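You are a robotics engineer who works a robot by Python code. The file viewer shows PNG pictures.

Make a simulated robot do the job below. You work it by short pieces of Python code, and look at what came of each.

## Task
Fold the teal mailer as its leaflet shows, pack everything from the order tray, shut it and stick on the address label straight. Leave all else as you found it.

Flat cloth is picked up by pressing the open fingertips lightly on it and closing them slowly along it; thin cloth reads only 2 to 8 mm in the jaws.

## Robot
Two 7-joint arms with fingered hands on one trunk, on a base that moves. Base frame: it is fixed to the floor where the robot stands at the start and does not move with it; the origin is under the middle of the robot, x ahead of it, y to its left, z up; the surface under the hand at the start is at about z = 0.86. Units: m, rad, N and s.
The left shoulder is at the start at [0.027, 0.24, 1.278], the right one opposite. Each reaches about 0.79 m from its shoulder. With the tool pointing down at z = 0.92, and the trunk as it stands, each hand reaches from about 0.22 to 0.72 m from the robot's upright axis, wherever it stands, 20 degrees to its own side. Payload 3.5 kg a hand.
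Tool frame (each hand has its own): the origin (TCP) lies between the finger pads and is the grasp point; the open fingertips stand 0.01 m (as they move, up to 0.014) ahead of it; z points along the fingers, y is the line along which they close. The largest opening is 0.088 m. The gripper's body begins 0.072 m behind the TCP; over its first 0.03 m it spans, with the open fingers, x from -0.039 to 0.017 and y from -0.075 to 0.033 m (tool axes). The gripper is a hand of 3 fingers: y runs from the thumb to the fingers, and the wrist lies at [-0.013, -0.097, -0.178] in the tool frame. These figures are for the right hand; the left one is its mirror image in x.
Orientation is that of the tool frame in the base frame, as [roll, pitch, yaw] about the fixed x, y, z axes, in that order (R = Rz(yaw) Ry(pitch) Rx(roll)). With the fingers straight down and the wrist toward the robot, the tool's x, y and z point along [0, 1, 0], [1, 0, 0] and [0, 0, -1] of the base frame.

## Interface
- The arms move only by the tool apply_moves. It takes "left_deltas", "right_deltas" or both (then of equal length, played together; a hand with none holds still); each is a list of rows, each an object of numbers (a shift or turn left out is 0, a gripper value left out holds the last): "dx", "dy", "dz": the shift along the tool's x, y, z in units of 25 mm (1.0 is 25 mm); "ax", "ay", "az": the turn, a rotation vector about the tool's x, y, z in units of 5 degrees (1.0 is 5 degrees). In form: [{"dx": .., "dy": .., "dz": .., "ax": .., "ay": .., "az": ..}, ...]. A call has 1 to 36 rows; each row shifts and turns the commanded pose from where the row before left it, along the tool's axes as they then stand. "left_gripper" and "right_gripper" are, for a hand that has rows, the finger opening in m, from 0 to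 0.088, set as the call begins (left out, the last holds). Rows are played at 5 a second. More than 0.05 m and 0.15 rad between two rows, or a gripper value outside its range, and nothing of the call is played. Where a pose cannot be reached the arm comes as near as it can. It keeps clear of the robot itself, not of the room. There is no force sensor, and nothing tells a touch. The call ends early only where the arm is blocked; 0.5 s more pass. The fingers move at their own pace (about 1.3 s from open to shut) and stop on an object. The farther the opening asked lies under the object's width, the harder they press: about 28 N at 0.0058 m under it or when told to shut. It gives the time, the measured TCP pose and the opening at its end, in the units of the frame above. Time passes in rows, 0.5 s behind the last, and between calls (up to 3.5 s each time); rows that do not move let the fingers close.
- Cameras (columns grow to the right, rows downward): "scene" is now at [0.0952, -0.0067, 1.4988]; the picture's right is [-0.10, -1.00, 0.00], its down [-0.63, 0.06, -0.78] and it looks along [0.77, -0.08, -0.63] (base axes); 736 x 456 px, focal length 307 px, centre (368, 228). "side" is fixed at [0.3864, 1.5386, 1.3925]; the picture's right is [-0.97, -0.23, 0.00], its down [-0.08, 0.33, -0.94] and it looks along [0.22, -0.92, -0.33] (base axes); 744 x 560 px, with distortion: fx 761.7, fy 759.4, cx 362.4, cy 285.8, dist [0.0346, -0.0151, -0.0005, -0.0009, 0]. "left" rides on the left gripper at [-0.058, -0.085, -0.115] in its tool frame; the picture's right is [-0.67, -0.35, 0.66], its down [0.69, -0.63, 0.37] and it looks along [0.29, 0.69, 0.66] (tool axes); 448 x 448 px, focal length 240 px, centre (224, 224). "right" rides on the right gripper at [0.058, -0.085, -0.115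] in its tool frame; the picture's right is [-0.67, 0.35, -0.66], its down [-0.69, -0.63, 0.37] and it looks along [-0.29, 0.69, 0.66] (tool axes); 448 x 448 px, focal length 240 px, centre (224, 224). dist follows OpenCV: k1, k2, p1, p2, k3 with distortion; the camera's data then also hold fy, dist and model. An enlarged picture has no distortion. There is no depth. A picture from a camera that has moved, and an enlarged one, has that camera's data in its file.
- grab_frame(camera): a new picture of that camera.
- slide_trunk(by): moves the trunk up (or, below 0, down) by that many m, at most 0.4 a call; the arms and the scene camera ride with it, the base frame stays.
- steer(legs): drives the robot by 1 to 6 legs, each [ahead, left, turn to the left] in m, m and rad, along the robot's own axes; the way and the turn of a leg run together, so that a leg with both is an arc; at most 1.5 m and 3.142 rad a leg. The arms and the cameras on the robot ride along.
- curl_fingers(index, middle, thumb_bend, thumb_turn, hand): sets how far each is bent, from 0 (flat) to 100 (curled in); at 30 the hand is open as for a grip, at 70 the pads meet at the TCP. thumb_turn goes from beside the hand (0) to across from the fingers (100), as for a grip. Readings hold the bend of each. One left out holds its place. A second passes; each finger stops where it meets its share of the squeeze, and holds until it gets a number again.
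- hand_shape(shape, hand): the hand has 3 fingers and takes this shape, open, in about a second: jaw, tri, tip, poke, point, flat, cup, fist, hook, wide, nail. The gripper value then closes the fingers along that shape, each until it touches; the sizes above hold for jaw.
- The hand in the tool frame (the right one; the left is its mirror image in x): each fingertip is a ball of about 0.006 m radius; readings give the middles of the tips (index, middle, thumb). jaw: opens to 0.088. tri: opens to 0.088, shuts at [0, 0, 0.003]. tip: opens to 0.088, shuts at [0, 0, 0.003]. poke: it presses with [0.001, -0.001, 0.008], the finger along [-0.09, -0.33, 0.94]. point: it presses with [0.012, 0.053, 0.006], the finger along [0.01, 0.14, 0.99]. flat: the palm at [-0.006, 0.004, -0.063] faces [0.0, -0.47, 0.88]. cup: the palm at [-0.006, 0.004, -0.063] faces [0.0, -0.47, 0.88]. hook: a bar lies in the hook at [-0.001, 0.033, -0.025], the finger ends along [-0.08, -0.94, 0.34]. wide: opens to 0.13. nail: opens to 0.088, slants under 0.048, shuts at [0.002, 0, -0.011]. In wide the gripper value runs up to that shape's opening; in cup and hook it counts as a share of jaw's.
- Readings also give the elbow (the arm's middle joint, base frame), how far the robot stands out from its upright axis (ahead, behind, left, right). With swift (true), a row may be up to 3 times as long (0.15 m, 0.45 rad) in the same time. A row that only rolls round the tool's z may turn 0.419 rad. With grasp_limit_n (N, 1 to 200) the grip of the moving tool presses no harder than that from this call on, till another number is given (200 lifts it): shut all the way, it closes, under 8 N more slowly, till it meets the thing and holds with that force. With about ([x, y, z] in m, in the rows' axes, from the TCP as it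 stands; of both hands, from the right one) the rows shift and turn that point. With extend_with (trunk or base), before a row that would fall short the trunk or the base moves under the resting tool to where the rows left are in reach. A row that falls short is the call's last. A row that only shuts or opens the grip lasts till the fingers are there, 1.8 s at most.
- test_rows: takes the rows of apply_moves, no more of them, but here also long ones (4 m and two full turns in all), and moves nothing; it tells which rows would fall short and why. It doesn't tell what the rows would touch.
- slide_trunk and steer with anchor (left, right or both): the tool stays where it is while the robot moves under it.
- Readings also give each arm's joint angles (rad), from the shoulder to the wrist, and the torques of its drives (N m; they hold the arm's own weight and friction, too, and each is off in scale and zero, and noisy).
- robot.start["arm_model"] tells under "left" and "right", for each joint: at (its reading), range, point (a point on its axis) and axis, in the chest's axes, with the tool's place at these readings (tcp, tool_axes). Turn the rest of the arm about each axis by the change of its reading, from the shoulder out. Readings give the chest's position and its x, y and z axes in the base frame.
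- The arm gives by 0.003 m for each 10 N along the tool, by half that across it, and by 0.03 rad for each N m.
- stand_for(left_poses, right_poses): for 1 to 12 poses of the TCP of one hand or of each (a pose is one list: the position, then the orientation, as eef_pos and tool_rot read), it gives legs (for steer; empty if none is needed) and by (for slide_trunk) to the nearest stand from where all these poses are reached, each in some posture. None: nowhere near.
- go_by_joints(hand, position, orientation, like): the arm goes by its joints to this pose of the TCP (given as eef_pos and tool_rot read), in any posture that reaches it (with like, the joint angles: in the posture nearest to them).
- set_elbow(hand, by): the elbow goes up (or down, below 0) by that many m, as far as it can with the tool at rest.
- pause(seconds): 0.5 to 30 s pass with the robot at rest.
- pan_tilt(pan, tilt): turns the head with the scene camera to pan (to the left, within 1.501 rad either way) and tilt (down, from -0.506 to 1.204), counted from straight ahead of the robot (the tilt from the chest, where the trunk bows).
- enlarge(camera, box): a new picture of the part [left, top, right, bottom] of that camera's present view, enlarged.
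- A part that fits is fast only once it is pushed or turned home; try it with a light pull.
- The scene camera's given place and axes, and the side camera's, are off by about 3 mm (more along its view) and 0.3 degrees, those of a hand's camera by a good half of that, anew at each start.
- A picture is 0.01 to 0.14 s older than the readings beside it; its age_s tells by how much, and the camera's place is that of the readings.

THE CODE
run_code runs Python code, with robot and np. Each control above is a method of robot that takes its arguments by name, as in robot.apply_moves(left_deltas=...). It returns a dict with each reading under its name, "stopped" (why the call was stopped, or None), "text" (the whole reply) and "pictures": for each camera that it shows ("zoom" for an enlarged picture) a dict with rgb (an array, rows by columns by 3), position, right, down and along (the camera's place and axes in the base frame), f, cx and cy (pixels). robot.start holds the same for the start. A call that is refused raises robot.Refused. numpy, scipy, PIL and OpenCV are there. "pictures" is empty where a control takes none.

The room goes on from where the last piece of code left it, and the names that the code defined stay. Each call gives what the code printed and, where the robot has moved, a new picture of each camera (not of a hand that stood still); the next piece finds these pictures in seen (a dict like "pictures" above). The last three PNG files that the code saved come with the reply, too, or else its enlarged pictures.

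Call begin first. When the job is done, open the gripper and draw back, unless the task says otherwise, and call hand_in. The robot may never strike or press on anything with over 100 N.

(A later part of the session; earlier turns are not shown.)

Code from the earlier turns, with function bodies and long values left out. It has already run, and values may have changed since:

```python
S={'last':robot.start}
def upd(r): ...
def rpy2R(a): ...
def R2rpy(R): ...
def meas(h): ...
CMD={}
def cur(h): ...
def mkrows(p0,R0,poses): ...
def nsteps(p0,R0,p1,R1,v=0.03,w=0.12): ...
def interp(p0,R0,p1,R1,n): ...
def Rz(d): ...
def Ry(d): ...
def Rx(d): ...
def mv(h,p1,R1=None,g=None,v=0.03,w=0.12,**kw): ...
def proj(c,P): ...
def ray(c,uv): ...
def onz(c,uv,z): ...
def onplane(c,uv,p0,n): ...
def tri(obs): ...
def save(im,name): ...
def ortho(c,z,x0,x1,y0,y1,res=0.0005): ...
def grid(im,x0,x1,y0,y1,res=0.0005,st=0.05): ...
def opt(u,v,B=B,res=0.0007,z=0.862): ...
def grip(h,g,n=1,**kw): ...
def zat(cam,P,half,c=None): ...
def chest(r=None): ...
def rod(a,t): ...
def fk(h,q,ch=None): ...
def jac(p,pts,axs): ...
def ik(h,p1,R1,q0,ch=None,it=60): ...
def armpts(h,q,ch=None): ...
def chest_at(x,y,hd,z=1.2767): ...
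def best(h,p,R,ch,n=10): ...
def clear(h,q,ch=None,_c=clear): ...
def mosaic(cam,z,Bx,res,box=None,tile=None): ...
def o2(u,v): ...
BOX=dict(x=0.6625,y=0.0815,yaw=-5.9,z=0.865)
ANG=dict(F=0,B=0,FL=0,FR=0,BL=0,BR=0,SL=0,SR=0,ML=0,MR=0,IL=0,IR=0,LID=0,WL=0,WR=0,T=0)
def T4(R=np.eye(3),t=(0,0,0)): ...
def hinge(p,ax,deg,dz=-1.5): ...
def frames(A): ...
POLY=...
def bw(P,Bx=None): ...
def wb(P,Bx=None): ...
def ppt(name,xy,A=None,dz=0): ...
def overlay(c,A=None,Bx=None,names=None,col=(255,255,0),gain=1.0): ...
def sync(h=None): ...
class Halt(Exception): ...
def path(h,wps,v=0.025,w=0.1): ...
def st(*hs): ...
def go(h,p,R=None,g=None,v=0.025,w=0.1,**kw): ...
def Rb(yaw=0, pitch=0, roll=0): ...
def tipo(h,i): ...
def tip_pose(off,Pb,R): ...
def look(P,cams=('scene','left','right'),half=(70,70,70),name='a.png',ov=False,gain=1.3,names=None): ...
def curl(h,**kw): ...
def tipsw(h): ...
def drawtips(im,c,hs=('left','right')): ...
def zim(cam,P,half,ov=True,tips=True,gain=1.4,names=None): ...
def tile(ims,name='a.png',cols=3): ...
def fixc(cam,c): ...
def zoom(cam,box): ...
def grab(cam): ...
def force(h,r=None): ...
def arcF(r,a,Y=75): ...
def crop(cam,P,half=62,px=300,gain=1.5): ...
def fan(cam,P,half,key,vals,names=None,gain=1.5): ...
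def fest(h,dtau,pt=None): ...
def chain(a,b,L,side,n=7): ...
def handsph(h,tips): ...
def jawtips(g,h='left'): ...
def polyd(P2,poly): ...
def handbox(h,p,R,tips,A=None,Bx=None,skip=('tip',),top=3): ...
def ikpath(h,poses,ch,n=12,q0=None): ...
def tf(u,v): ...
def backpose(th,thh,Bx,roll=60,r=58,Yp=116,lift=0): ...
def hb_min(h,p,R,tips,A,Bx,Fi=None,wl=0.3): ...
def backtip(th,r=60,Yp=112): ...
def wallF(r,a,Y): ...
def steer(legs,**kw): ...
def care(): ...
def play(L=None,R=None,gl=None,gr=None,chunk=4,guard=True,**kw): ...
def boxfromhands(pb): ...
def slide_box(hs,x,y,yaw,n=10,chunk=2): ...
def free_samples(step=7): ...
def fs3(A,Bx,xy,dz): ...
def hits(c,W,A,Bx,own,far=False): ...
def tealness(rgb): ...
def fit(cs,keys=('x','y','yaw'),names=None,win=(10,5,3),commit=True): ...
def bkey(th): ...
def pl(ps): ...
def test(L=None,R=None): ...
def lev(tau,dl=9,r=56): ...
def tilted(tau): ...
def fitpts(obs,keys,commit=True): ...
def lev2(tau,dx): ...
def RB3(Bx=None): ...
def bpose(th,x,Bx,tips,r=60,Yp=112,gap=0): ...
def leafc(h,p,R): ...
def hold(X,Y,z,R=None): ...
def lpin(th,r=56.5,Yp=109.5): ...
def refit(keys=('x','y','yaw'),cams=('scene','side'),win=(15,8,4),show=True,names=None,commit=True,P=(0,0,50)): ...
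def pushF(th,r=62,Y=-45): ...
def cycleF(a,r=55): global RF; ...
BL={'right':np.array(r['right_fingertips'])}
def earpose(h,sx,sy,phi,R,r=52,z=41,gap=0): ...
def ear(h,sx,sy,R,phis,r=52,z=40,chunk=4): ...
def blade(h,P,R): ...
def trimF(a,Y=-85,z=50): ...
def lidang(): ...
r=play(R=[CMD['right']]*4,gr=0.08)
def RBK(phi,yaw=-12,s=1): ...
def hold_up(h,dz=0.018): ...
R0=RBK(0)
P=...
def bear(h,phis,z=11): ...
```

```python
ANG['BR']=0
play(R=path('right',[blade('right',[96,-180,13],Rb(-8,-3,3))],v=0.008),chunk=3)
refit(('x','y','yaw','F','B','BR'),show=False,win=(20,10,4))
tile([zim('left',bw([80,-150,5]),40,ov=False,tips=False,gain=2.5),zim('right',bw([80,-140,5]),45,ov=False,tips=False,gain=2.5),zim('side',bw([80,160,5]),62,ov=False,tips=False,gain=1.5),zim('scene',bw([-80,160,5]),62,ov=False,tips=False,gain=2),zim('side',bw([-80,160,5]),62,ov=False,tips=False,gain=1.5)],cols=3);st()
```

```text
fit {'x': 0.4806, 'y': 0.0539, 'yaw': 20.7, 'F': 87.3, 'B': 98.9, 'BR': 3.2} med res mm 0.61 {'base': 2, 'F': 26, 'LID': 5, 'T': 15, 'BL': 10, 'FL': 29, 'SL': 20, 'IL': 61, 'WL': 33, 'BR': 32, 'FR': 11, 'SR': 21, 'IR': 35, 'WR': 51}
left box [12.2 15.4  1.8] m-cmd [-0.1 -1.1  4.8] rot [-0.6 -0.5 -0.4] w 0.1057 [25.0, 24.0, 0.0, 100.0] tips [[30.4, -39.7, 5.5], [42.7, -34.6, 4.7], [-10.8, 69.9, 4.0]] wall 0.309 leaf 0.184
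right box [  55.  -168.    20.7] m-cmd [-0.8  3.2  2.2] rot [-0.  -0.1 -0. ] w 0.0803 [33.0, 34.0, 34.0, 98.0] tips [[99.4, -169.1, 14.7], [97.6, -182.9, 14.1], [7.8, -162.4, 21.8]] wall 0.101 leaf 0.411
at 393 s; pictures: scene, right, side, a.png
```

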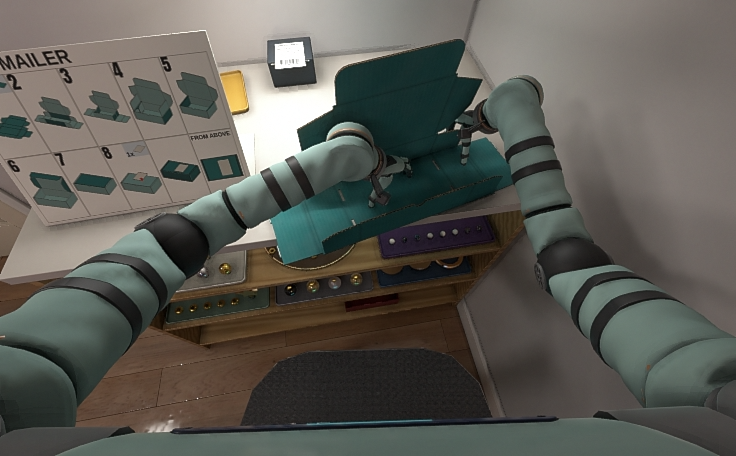

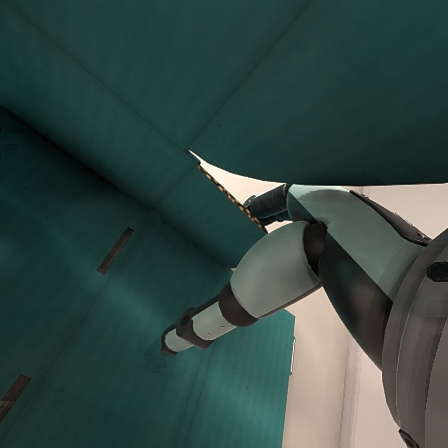

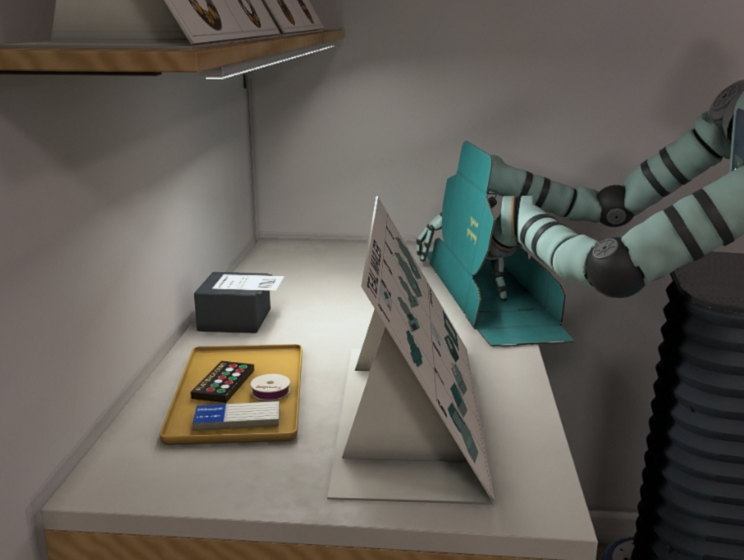

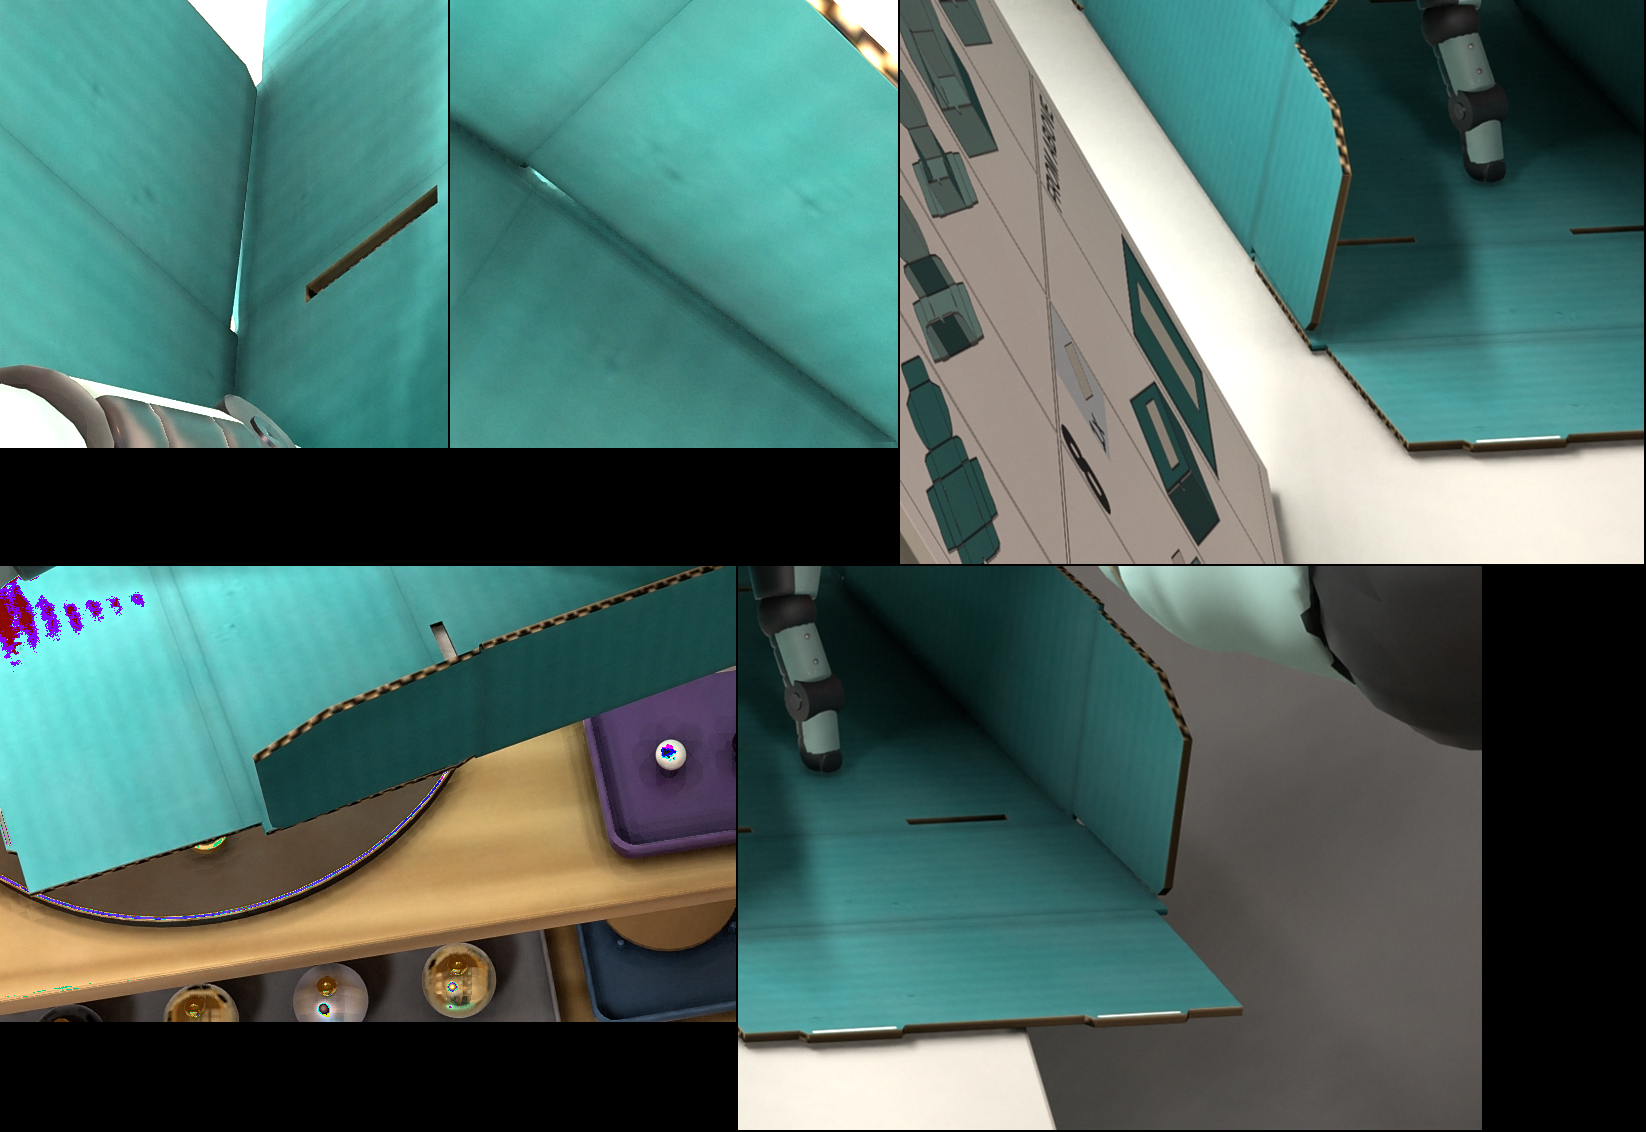

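```python
R0=Rb(-8,-3)
play(R=path('right',[blade('right',[100,-220,16],R0),blade('right',[70,-225,60],R0),blade('right',[-10,-200,130],Rb(-8,10)),blade('right',[15,-95,190],Rb(-8,20))]),chunk=3)
def setB(h='right',Y=-95,X=73):
    RT=Rb(-8 if h=='right' else 8,20);k='R' if h=='right' else 'L'
    play(**{k:path(h,[blade(h,[X,Y,190],RT)],v=0.012)},chunk=8);a=lidang()
    if a>89.2: play(**{k:path(h,[blade(h,[X+(a-88.5)*3.3,Y,190],RT)],v=0.012)},chunk=8)
    play(**{k:path(h,[blade(h,[30,Y,190],RT)],v=0.02)});lidang()
setB()
r=play(R=path('right',[blade('right',[-10,-200,130],Rb(-8,10))]),gr=0.045,chunk=6);BL['right']=np.array(r['right_fingertips']);print(BL['right'])
R0=RBK(0)
play(R=path('right',[blade('right',[60,-222,70],R0),blade('right',[98,-220,25],R0),blade('right',[98,-205,13],R0),blade('right',[97,-182,11],R0)],v=0.02),chunk=3)
refit(('x','y','yaw','F','B'),show=False)
bear('right',(0,6,12,20),z=10);ANG['BR']=20
refit(('x','y','yaw','F','B'),show=False,commit=False)
tile([zim('scene',bw([60,-130,30]),70),zim('left',bw([60,-130,30]),90)]);st()
```

```text
fit {'B': 89.3} med res mm 0.7 {'base': 2, 'F': 26, 'LID': 4, 'T': 51, 'BL': 9, 'FL': 28, 'SL': 20, 'IL': 61, 'WL': 37, 'BR': 28, 'FR': 11, 'SR': 21, 'IR': 33, 'WR': 33}
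fit {'B': 88.5} med res mm 0.7 {'base': 2, 'F': 26, 'LID': 5, 'T': 51, 'BL': 9, 'FL': 28, 'SL': 20, 'IL': 61, 'WL': 38, 'BR': 34, 'FR': 11, 'SR': 21, 'IR': 35, 'WR': 54}
[[ 0.0048  0.0278  0.004 ]
 [-0.0094  0.0273  0.0029]
 [ 0.0006 -0.0284  0.0021]]
fit {'x': 0.4807, 'y': 0.0535, 'yaw': 20.7, 'F': 87.5, 'B': 88.5} med res mm 0.64 {'base': 2, 'F': 26, 'LID': 3, 'T': 9, 'BL': 9, 'FL': 29, 'SL': 20, 'IL': 61, 'WL': 38, 'BR': 23, 'FR': 11, 'SR': 20, 'IR': 28, 'WR': 42}
fit {'x': 0.4808, 'y': 0.0537, 'yaw': 20.7, 'F': 87.4, 'B': 89.9} med res mm 0.61 {'base': 2, 'F': 26, 'LID': 4, 'T': 10, 'BL': 9, 'FL': 29, 'SL': 20, 'IL': 63, 'WL': 37, 'BR': 7, 'FR': 11, 'SR': 20, 'IR': 32, 'WR': 45}
left box [12.1 16.2  2.7] m-cmd [-0.4 -0.8  5.7] rot [-0.6 -0.5 -0.1] w 0.1048 [25.0, 24.0, 2.0, 100.0] tips [[30.7, -38.8, 6.4], [43.4, -34.4, 4.8], [-11.7, 70.3, 4.5]] wall 0.31 leaf 0.183
right box [  39.6 -168.    17.7] m-cmd [-2.2  0.8  2.7] rot [-0.2 -0.3  0.1] w 0.045 [49.0, 50.0, 50.0, 100.0] tips [[68.8, -168.8, 12.8], [64.2, -182.5, 12.8], [11.9, -161.3, 17.0]] wall 0.102 leaf 0.412
at 410 s; pictures: scene, right, side, a.png
```

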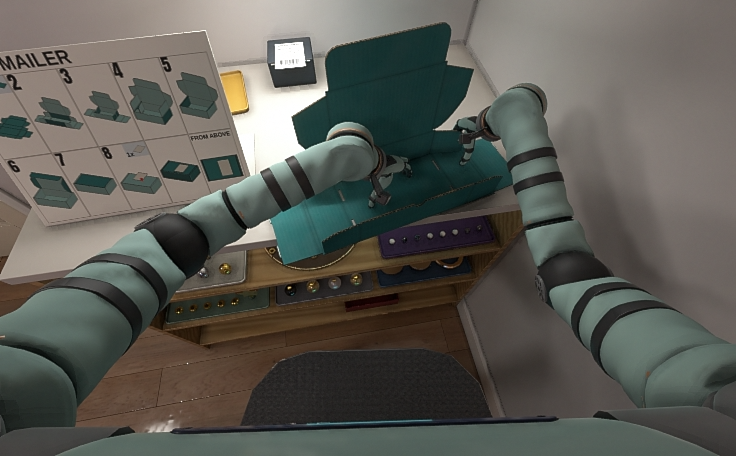

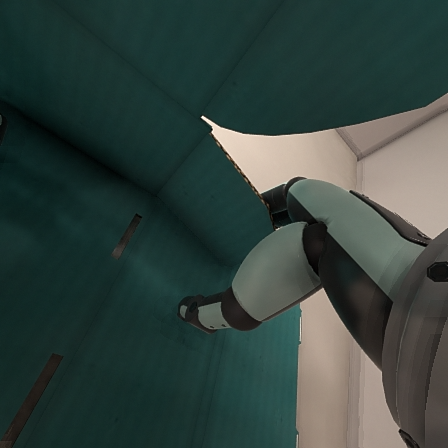

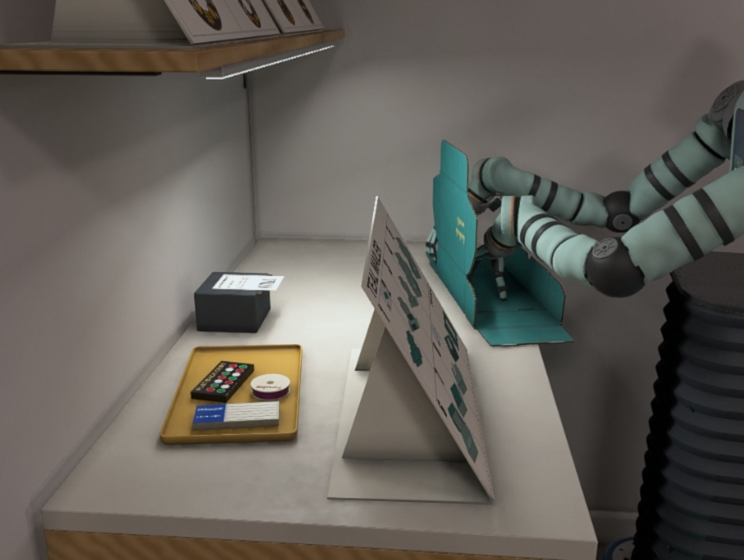

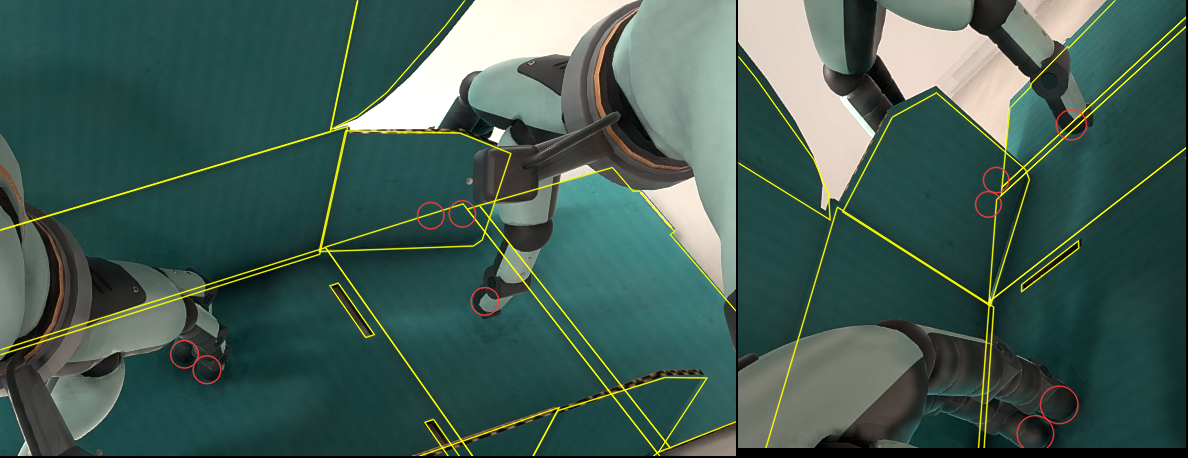

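```python
import inspect
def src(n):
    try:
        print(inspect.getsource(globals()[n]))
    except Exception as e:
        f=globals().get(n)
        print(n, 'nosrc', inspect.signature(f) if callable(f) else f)
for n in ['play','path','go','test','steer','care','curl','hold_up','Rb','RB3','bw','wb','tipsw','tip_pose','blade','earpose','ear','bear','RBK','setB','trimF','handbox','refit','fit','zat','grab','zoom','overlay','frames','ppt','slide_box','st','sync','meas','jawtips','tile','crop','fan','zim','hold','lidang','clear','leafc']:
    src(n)
print(BOX,ANG)
st()
```

```text
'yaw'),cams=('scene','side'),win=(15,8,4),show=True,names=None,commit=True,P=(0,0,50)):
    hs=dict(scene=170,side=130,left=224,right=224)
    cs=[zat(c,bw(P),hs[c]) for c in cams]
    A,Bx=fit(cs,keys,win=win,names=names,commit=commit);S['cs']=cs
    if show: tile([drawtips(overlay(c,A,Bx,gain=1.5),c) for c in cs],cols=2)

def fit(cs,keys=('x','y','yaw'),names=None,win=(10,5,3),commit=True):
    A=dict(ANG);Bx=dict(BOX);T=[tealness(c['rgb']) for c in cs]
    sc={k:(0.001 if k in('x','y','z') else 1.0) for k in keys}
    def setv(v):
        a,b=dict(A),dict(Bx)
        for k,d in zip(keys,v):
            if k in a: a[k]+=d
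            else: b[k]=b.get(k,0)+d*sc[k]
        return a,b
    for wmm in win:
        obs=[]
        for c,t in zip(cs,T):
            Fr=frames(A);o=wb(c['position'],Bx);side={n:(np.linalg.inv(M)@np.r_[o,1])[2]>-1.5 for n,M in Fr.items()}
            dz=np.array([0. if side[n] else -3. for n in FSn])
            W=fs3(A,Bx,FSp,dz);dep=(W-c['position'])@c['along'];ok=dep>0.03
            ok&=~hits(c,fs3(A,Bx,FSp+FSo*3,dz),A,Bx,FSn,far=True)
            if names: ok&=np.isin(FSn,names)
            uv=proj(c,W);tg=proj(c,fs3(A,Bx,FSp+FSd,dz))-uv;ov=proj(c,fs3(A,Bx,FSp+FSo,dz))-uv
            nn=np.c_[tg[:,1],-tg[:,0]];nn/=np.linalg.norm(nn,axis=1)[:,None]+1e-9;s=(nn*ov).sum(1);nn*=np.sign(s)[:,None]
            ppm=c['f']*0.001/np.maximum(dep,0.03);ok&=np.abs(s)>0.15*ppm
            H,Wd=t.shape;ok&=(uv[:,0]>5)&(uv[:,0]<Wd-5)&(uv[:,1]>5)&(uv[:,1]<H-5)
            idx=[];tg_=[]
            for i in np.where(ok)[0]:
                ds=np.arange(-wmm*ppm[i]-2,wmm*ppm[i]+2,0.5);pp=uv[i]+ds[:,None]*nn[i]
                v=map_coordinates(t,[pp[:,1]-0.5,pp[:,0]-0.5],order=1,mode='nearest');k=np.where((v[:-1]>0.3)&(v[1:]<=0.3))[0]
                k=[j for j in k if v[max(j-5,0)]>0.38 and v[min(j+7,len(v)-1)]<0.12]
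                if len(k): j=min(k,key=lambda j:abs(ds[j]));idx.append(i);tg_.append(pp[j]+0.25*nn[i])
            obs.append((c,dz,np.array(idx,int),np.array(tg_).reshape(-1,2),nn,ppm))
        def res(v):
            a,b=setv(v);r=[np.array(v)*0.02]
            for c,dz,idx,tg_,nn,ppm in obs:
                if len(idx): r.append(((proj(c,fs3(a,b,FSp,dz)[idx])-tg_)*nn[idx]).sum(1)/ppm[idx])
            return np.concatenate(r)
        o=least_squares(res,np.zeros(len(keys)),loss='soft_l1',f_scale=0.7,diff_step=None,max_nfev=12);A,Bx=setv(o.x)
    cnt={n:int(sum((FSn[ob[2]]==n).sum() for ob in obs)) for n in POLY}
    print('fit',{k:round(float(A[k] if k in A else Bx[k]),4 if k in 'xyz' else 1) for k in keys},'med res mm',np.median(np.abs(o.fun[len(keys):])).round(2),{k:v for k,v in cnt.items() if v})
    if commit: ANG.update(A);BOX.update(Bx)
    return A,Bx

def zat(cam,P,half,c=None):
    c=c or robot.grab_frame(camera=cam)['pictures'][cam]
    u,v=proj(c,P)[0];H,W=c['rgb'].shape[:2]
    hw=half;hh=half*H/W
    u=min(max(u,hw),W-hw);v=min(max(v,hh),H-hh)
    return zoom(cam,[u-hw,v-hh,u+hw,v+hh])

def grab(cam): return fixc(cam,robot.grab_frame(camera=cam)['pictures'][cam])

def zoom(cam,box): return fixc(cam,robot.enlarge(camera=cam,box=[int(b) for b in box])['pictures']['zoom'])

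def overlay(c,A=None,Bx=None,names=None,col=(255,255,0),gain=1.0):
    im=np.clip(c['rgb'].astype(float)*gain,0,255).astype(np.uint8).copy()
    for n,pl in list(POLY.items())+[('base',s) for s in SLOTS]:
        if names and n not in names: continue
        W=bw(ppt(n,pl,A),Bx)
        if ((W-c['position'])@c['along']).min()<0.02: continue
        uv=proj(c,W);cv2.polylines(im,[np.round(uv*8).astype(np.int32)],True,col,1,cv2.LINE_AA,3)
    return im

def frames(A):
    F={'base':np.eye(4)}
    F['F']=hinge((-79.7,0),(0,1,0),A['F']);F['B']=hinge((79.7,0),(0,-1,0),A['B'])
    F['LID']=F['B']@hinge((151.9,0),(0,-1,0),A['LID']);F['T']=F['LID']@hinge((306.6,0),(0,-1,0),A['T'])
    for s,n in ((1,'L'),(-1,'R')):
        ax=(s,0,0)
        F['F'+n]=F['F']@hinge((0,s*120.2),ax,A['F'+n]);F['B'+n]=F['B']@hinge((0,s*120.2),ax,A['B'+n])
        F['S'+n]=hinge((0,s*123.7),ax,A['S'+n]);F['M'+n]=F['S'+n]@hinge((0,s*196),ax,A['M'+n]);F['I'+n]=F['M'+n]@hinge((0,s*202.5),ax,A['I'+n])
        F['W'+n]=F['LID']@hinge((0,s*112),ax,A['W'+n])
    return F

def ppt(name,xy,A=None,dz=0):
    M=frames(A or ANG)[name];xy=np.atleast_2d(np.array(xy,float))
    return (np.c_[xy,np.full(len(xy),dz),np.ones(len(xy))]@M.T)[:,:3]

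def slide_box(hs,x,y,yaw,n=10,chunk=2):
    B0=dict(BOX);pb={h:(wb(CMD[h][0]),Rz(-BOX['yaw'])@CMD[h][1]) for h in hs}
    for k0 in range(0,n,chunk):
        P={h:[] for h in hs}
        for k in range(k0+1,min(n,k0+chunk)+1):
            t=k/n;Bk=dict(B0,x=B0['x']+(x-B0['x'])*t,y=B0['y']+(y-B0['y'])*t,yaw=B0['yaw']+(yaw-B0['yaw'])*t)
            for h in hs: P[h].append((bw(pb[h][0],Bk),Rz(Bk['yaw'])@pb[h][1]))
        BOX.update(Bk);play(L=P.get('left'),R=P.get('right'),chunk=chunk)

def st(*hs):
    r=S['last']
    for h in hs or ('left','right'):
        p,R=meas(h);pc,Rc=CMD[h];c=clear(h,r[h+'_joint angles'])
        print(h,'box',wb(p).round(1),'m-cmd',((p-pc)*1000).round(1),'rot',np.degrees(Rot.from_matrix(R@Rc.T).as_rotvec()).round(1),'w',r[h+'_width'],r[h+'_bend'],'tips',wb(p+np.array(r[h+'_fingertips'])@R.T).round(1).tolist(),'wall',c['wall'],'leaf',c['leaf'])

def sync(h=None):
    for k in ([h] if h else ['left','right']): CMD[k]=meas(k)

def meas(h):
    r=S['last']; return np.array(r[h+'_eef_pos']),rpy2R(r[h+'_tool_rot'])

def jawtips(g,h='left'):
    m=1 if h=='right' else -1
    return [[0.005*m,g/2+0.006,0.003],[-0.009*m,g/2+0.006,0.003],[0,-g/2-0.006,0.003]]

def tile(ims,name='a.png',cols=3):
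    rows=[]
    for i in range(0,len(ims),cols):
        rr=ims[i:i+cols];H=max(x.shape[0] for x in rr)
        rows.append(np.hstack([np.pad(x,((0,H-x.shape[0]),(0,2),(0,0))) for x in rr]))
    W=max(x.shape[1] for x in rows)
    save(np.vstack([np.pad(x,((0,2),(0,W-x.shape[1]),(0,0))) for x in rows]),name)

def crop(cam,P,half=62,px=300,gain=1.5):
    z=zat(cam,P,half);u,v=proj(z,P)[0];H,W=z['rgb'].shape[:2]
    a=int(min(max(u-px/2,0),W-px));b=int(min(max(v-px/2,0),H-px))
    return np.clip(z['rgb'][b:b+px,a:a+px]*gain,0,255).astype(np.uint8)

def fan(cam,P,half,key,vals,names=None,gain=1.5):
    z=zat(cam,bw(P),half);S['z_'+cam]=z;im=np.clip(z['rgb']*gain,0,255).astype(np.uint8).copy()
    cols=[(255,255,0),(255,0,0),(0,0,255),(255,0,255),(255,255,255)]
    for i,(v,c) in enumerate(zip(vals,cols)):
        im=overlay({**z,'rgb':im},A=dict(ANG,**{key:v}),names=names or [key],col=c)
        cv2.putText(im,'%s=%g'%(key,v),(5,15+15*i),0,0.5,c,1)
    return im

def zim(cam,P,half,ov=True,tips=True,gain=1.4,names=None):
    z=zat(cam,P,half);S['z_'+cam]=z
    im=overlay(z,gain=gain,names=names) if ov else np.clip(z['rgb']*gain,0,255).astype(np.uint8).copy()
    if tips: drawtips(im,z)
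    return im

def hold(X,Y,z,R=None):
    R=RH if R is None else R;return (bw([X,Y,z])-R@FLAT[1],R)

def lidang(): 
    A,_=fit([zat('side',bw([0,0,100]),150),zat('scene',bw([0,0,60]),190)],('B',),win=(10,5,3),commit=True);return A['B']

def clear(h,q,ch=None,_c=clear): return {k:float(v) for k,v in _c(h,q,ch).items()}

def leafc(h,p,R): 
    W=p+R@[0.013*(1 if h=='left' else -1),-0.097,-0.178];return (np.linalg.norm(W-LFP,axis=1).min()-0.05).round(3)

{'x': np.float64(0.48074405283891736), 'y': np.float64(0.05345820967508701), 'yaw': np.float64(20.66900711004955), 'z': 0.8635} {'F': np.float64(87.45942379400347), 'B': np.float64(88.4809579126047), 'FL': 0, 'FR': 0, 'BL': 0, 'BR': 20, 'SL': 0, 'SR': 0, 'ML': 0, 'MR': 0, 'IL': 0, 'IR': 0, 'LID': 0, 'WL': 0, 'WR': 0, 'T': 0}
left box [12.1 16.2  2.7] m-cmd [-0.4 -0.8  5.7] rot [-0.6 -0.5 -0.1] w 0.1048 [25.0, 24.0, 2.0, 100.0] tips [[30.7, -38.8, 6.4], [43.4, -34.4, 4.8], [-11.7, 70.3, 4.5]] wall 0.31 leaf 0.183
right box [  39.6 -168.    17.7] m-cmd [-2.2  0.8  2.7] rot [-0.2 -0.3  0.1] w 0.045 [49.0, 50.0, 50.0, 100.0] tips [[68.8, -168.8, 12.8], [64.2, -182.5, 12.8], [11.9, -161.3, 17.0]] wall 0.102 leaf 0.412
at 410 s; pictures: none, as the robot has not moved
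```

```python
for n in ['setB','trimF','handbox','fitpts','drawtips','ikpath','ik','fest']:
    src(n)
print(POLY); print(BL)
tile([zim('scene',[0,-60,30],150),zim('side',[0,-60,30],110),np.clip(grab('right')['rgb']*1.3,0,255).astype(np.uint8),np.clip(grab('left')['rgb']*1.3,0,255).astype(np.uint8)],cols=2)
```

```text
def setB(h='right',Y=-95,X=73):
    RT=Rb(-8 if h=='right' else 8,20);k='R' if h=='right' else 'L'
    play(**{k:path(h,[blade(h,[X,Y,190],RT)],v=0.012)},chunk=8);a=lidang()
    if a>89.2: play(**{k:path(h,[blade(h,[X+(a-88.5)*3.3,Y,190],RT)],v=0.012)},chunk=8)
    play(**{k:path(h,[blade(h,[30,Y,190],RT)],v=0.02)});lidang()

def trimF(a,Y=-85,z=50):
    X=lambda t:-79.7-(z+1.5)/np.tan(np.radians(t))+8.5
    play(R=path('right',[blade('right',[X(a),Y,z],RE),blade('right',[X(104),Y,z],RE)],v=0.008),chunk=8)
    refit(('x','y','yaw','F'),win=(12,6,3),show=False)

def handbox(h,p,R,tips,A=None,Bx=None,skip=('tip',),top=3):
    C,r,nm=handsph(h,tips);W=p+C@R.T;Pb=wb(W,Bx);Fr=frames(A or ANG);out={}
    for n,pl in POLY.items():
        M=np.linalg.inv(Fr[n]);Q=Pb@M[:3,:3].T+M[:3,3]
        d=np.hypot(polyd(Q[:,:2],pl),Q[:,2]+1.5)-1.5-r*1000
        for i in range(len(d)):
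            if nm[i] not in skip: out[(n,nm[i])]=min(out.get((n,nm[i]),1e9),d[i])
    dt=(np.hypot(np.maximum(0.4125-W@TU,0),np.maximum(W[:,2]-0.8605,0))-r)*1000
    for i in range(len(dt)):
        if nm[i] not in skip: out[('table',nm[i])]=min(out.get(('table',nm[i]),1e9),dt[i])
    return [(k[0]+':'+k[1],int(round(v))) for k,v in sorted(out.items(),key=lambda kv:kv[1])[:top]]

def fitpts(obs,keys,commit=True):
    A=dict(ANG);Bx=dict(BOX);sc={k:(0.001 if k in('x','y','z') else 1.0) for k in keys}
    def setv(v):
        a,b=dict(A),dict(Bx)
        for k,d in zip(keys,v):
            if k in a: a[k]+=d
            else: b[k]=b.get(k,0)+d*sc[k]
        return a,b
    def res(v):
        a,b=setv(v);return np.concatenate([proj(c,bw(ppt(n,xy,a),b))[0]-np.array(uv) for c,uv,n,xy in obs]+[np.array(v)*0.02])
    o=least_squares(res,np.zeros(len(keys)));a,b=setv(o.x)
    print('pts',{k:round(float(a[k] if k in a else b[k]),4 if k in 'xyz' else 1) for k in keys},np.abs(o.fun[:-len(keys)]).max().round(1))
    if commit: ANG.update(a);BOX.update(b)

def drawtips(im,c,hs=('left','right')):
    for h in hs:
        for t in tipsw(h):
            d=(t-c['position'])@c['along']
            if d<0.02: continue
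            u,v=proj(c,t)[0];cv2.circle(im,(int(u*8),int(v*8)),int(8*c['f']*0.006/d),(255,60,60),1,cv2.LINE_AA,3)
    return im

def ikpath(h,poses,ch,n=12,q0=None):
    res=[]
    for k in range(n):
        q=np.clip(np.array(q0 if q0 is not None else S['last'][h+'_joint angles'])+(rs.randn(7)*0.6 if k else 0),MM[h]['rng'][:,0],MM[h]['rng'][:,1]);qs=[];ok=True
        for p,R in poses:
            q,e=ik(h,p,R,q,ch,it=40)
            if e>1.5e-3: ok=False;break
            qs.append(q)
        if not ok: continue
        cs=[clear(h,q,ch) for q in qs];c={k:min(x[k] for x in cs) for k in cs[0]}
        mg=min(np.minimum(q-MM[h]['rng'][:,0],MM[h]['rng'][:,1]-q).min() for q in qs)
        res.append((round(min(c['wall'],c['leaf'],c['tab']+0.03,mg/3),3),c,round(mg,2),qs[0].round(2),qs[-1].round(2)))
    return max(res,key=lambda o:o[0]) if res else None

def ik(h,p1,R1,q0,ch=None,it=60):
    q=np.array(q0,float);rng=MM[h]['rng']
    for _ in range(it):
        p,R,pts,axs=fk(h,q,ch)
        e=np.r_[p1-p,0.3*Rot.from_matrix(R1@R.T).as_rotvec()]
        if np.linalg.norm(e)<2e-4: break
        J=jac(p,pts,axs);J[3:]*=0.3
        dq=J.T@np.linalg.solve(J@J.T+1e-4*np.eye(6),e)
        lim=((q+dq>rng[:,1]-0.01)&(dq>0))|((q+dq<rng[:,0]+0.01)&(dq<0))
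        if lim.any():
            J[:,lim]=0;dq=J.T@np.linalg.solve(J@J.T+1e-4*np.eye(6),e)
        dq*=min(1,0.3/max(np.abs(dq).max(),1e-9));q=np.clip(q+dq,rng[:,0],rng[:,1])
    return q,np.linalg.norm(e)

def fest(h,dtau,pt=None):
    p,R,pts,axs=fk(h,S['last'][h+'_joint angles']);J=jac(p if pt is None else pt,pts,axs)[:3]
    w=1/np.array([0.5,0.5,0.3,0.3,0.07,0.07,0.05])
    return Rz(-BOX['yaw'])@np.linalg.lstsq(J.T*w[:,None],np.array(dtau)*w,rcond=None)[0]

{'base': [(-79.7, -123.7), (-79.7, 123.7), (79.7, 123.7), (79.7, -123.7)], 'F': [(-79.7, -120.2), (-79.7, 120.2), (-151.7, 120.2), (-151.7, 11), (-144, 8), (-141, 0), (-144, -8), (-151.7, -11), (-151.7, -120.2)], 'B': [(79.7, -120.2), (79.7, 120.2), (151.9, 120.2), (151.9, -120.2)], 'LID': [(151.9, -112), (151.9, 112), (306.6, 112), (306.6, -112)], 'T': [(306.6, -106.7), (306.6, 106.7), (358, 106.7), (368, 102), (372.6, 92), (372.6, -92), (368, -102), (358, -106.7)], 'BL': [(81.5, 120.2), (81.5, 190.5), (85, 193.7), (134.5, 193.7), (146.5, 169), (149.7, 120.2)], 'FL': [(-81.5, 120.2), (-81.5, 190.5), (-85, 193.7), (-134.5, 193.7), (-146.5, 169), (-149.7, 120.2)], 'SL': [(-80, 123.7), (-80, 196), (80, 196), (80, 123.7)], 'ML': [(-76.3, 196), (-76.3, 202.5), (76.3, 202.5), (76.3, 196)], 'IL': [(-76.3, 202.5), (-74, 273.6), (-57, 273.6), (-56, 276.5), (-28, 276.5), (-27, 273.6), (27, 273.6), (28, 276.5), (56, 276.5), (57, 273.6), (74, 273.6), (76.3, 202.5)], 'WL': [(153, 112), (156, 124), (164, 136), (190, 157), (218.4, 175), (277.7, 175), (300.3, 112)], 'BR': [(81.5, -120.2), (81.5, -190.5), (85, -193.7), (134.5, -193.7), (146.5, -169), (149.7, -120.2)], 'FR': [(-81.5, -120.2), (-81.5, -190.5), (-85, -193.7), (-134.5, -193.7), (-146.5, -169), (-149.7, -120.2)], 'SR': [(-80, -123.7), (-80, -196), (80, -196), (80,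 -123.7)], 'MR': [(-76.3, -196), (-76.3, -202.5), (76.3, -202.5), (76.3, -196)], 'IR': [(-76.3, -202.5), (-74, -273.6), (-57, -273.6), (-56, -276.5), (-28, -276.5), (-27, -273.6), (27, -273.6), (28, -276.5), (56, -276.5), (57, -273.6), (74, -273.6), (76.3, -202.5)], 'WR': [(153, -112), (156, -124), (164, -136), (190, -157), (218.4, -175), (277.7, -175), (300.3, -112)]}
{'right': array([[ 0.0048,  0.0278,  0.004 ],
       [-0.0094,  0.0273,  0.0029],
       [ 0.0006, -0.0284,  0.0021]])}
at 410 s; pictures: a.png
```

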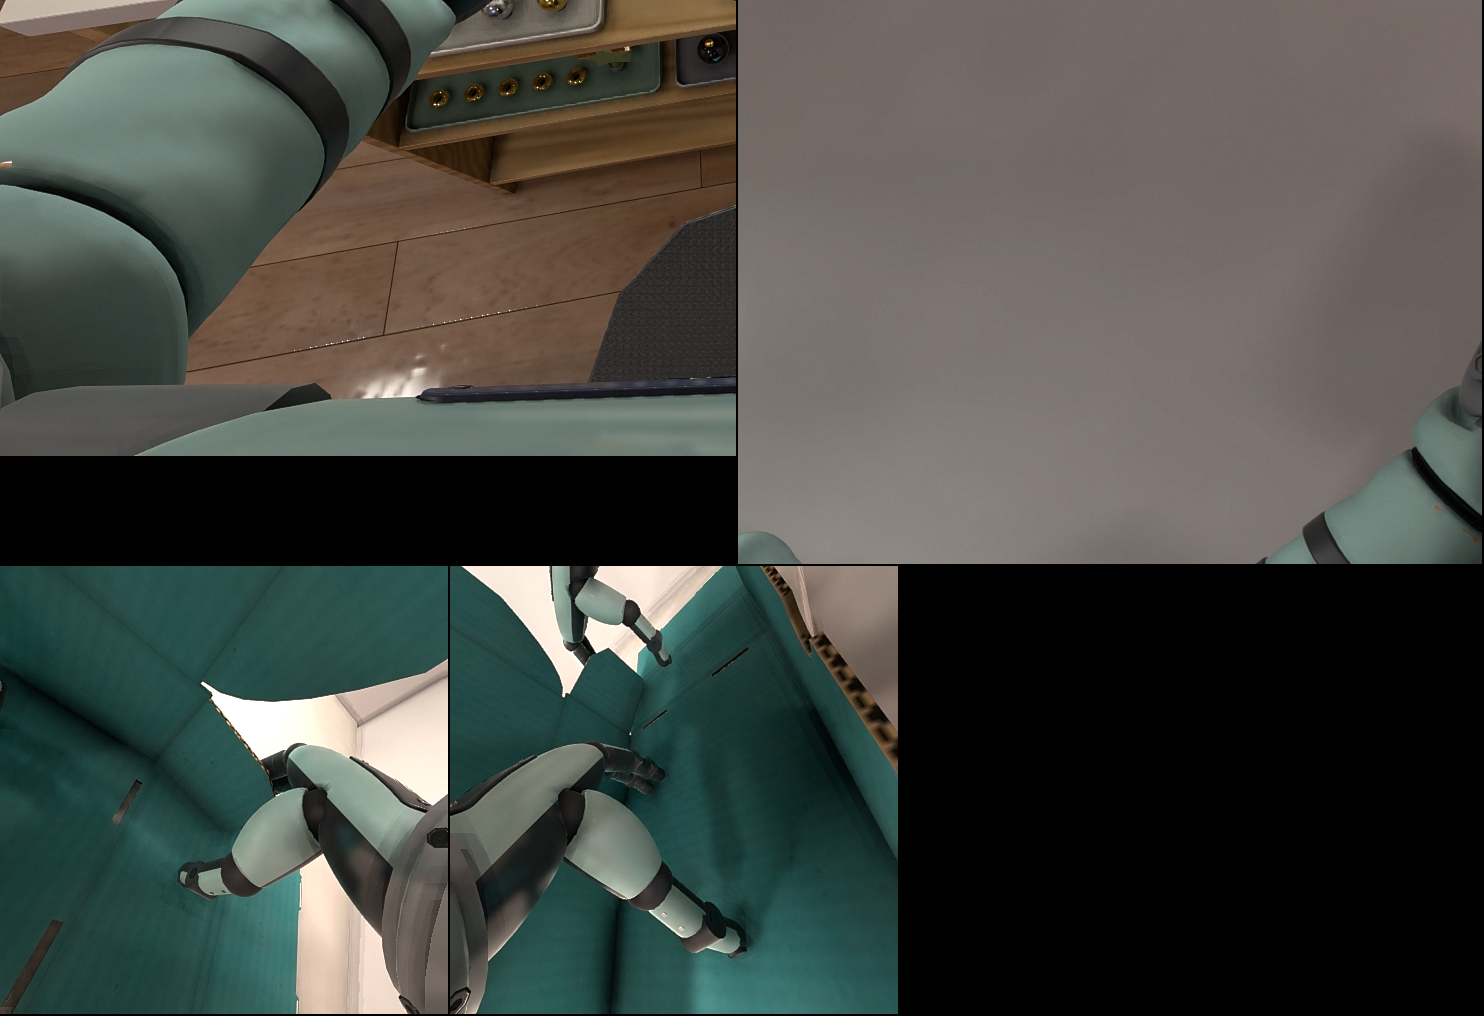

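```python
def g13(c,k=1.4): return np.clip(c['rgb']*k,0,255).astype(np.uint8)
def look(P=(0,0,40),hs=(150,110),ov=True,hands=('right','left')):
    ims=[zim('scene',bw(P),hs[0],ov=ov),zim('side',bw(P),hs[1],ov=ov)]
    for h in hands:
        c=grab(h);S['z_'+h]=c;ims.append(overlay(c,gain=1.4) if ov else g13(c))
    tile(ims,cols=2)
for f in (30,45,60,75,90,105,120,130):
    p,R=earpose('right',1,-1,f,RBK(f),r=np.interp(f,[0,60],[60,53]),z=11)
    print(f,wb(p).round(0),wb(p+BL['right']@R.T).round(0).tolist(),handbox('right',p,R,BL['right'],A=dict(ANG,BR=f),top=4))
bear('right',(30,40,50),z=10);ANG['BR']=50;st()
look((20,-80,40))
```

```text
30 [  33. -166.   16.] [[61.0, -167.0, 11.0], [58.0, -181.0, 11.0], [6.0, -160.0, 16.0]] [('BR:fdist', 8), ('BR:palm', 12), ('BR:fing', 13), ('SR:fdist', 13)]
45 [  22. -159.   16.] [[51.0, -160.0, 12.0], [47.0, -174.0, 10.0], [-5.0, -153.0, 16.0]] [('BR:fdist', 8), ('SR:fdist', 12), ('BR:fing', 13), ('BR:palm', 14)]
60 [  14. -150.   16.] [[42.0, -151.0, 12.0], [38.0, -164.0, 10.0], [-14.0, -143.0, 16.0]] [('BR:fdist', 7), ('SR:fdist', 12), ('BR:fing', 12), ('table:fdist', 15)]
75 [   6. -140.   16.] [[34.0, -140.0, 12.0], [30.0, -154.0, 10.0], [-22.0, -133.0, 16.0]] [('BR:fdist', 6), ('BR:fing', 10), ('SR:fdist', 11), ('table:fdist', 14)]
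90 [   0. -128.   16.] [[28.0, -128.0, 12.0], [25.0, -141.0, 10.0], [-27.0, -120.0, 16.0]] [('BR:fdist', 4), ('BR:fing', 7), ('SR:fdist', 11), ('table:fdist', 14)]
105 [  -2. -114.   16.] [[27.0, -114.0, 12.0], [23.0, -127.0, 10.0], [-29.0, -107.0, 16.0]] [('BR:fdist', 2), ('BR:fing', 3), ('SR:fdist', 11), ('base:fdist', 13)]
120 [  0. -99.  16.] [[28.0, -99.0, 12.0], [25.0, -113.0, 10.0], [-27.0, -92.0, 16.0]] [('BR:fing', -1), ('BR:fdist', -1), ('base:fdist', 11), ('SR:fdist', 13)]
130 [  4. -90.  16.] [[32.0, -90.0, 12.0], [28.0, -104.0, 10.0], [-24.0, -83.0, 16.0]] [('BR:fing', -4), ('BR:fdist', -2), ('base:fdist', 11), ('table:fdist', 14)]
left box [12.  16.1  2.7] m-cmd [-0.4 -0.9  5.7] rot [-0.7 -0.6 -0.1] w 0.1047 [25.0, 25.0, 1.0, 100.0] tips [[30.6, -38.9, 6.5], [43.6, -33.2, 4.9], [-11.7, 70.2, 4.5]] wall 0.309 leaf 0.183
right box [  19.1 -154.1   17.8] m-cmd [-1.1  2.3  2.5] rot [-0.1 -0.2  0.1] w 0.0444 [50.0, 50.0, 50.0, 100.0] tips [[48.3, -155.0, 14.5], [43.8, -168.2, 11.9], [-8.6, -147.3, 17.3]] wall 0.09 leaf 0.423
at 411 s; pictures: scene, right, side, a.png
```

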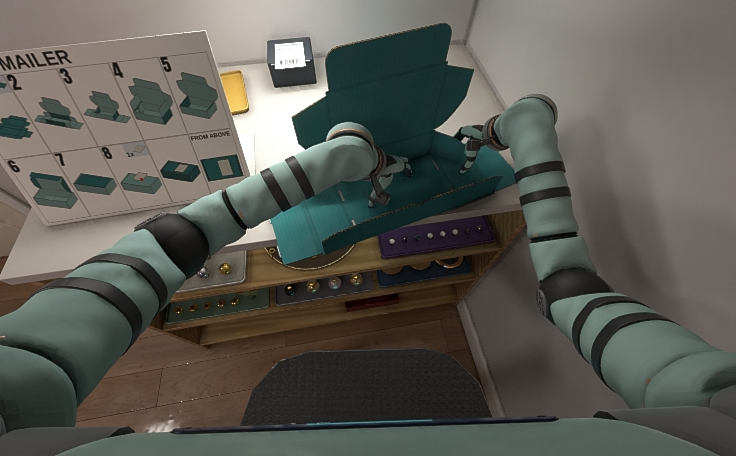

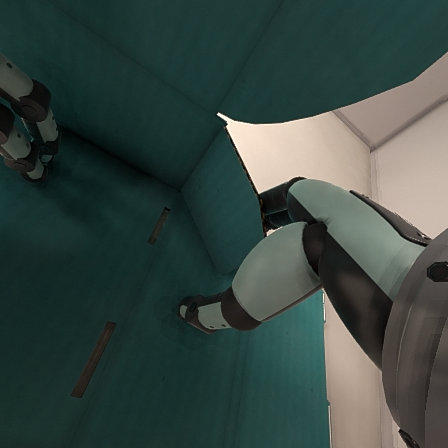

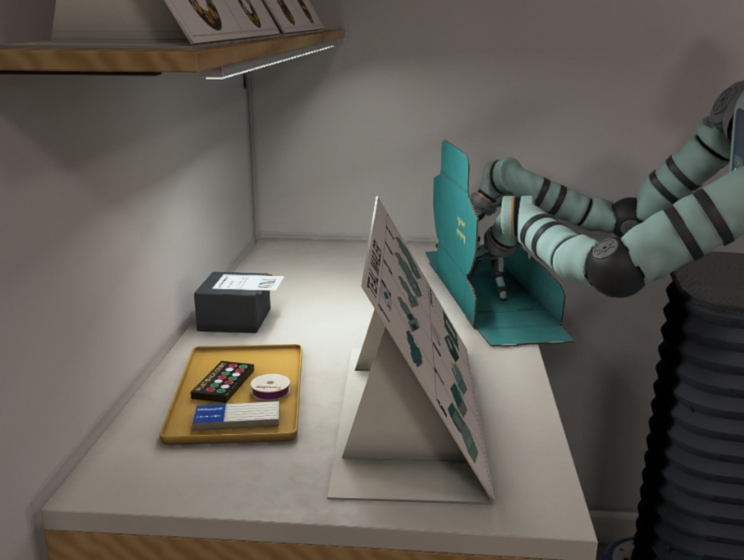

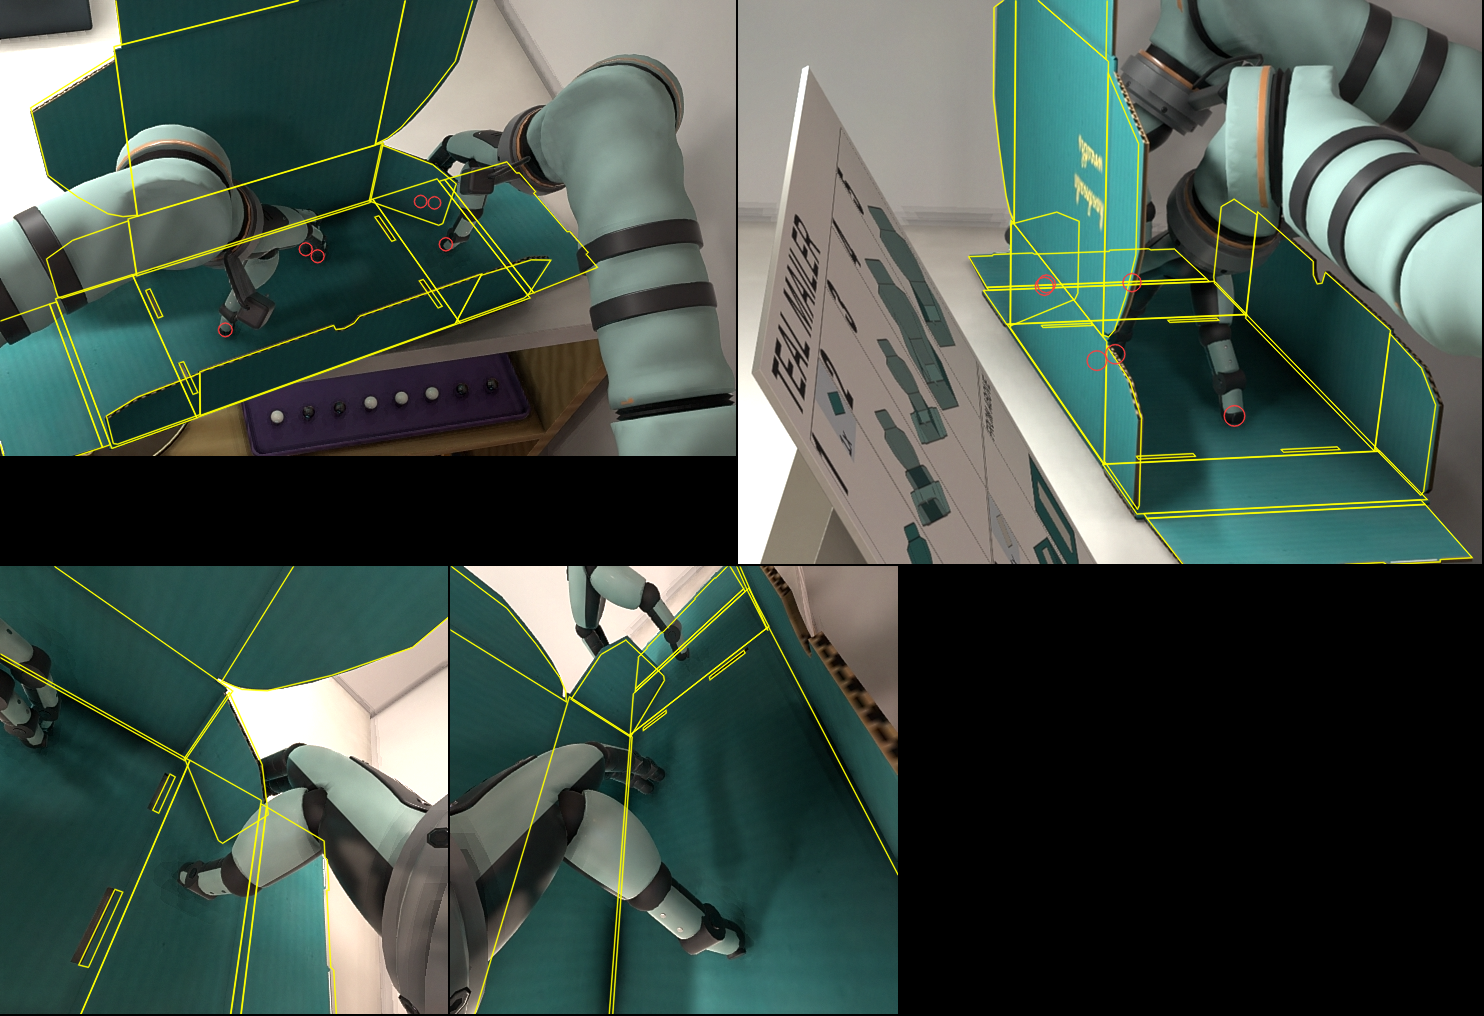

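```python
bear('right',(60,70,80,90,98,105),z=10);ANG['BR']=105;st()
look((20,-80,40))
```

```text
left box [11.9 16.3  2.7] m-cmd [-0.6 -0.8  5.7] rot [-0.7 -0.6 -0.1] w 0.1044 [25.0, 24.0, 3.0, 100.0] tips [[30.5, -38.7, 6.5], [43.8, -33.7, 4.5], [-11.9, 70.3, 4.5]] wall 0.309 leaf 0.184
right box [  -2.  -111.4   18.2] m-cmd [-1.   1.8  2.8] rot [-0.1 -0.2 -0.2] w 0.044 [50.0, 50.0, 50.0, 100.0] tips [[26.6, -112.3, 14.3], [22.6, -125.3, 11.7], [-29.6, -104.3, 17.7]] wall 0.117 leaf 0.406
at 413 s; pictures: scene, right, side, a.png
```

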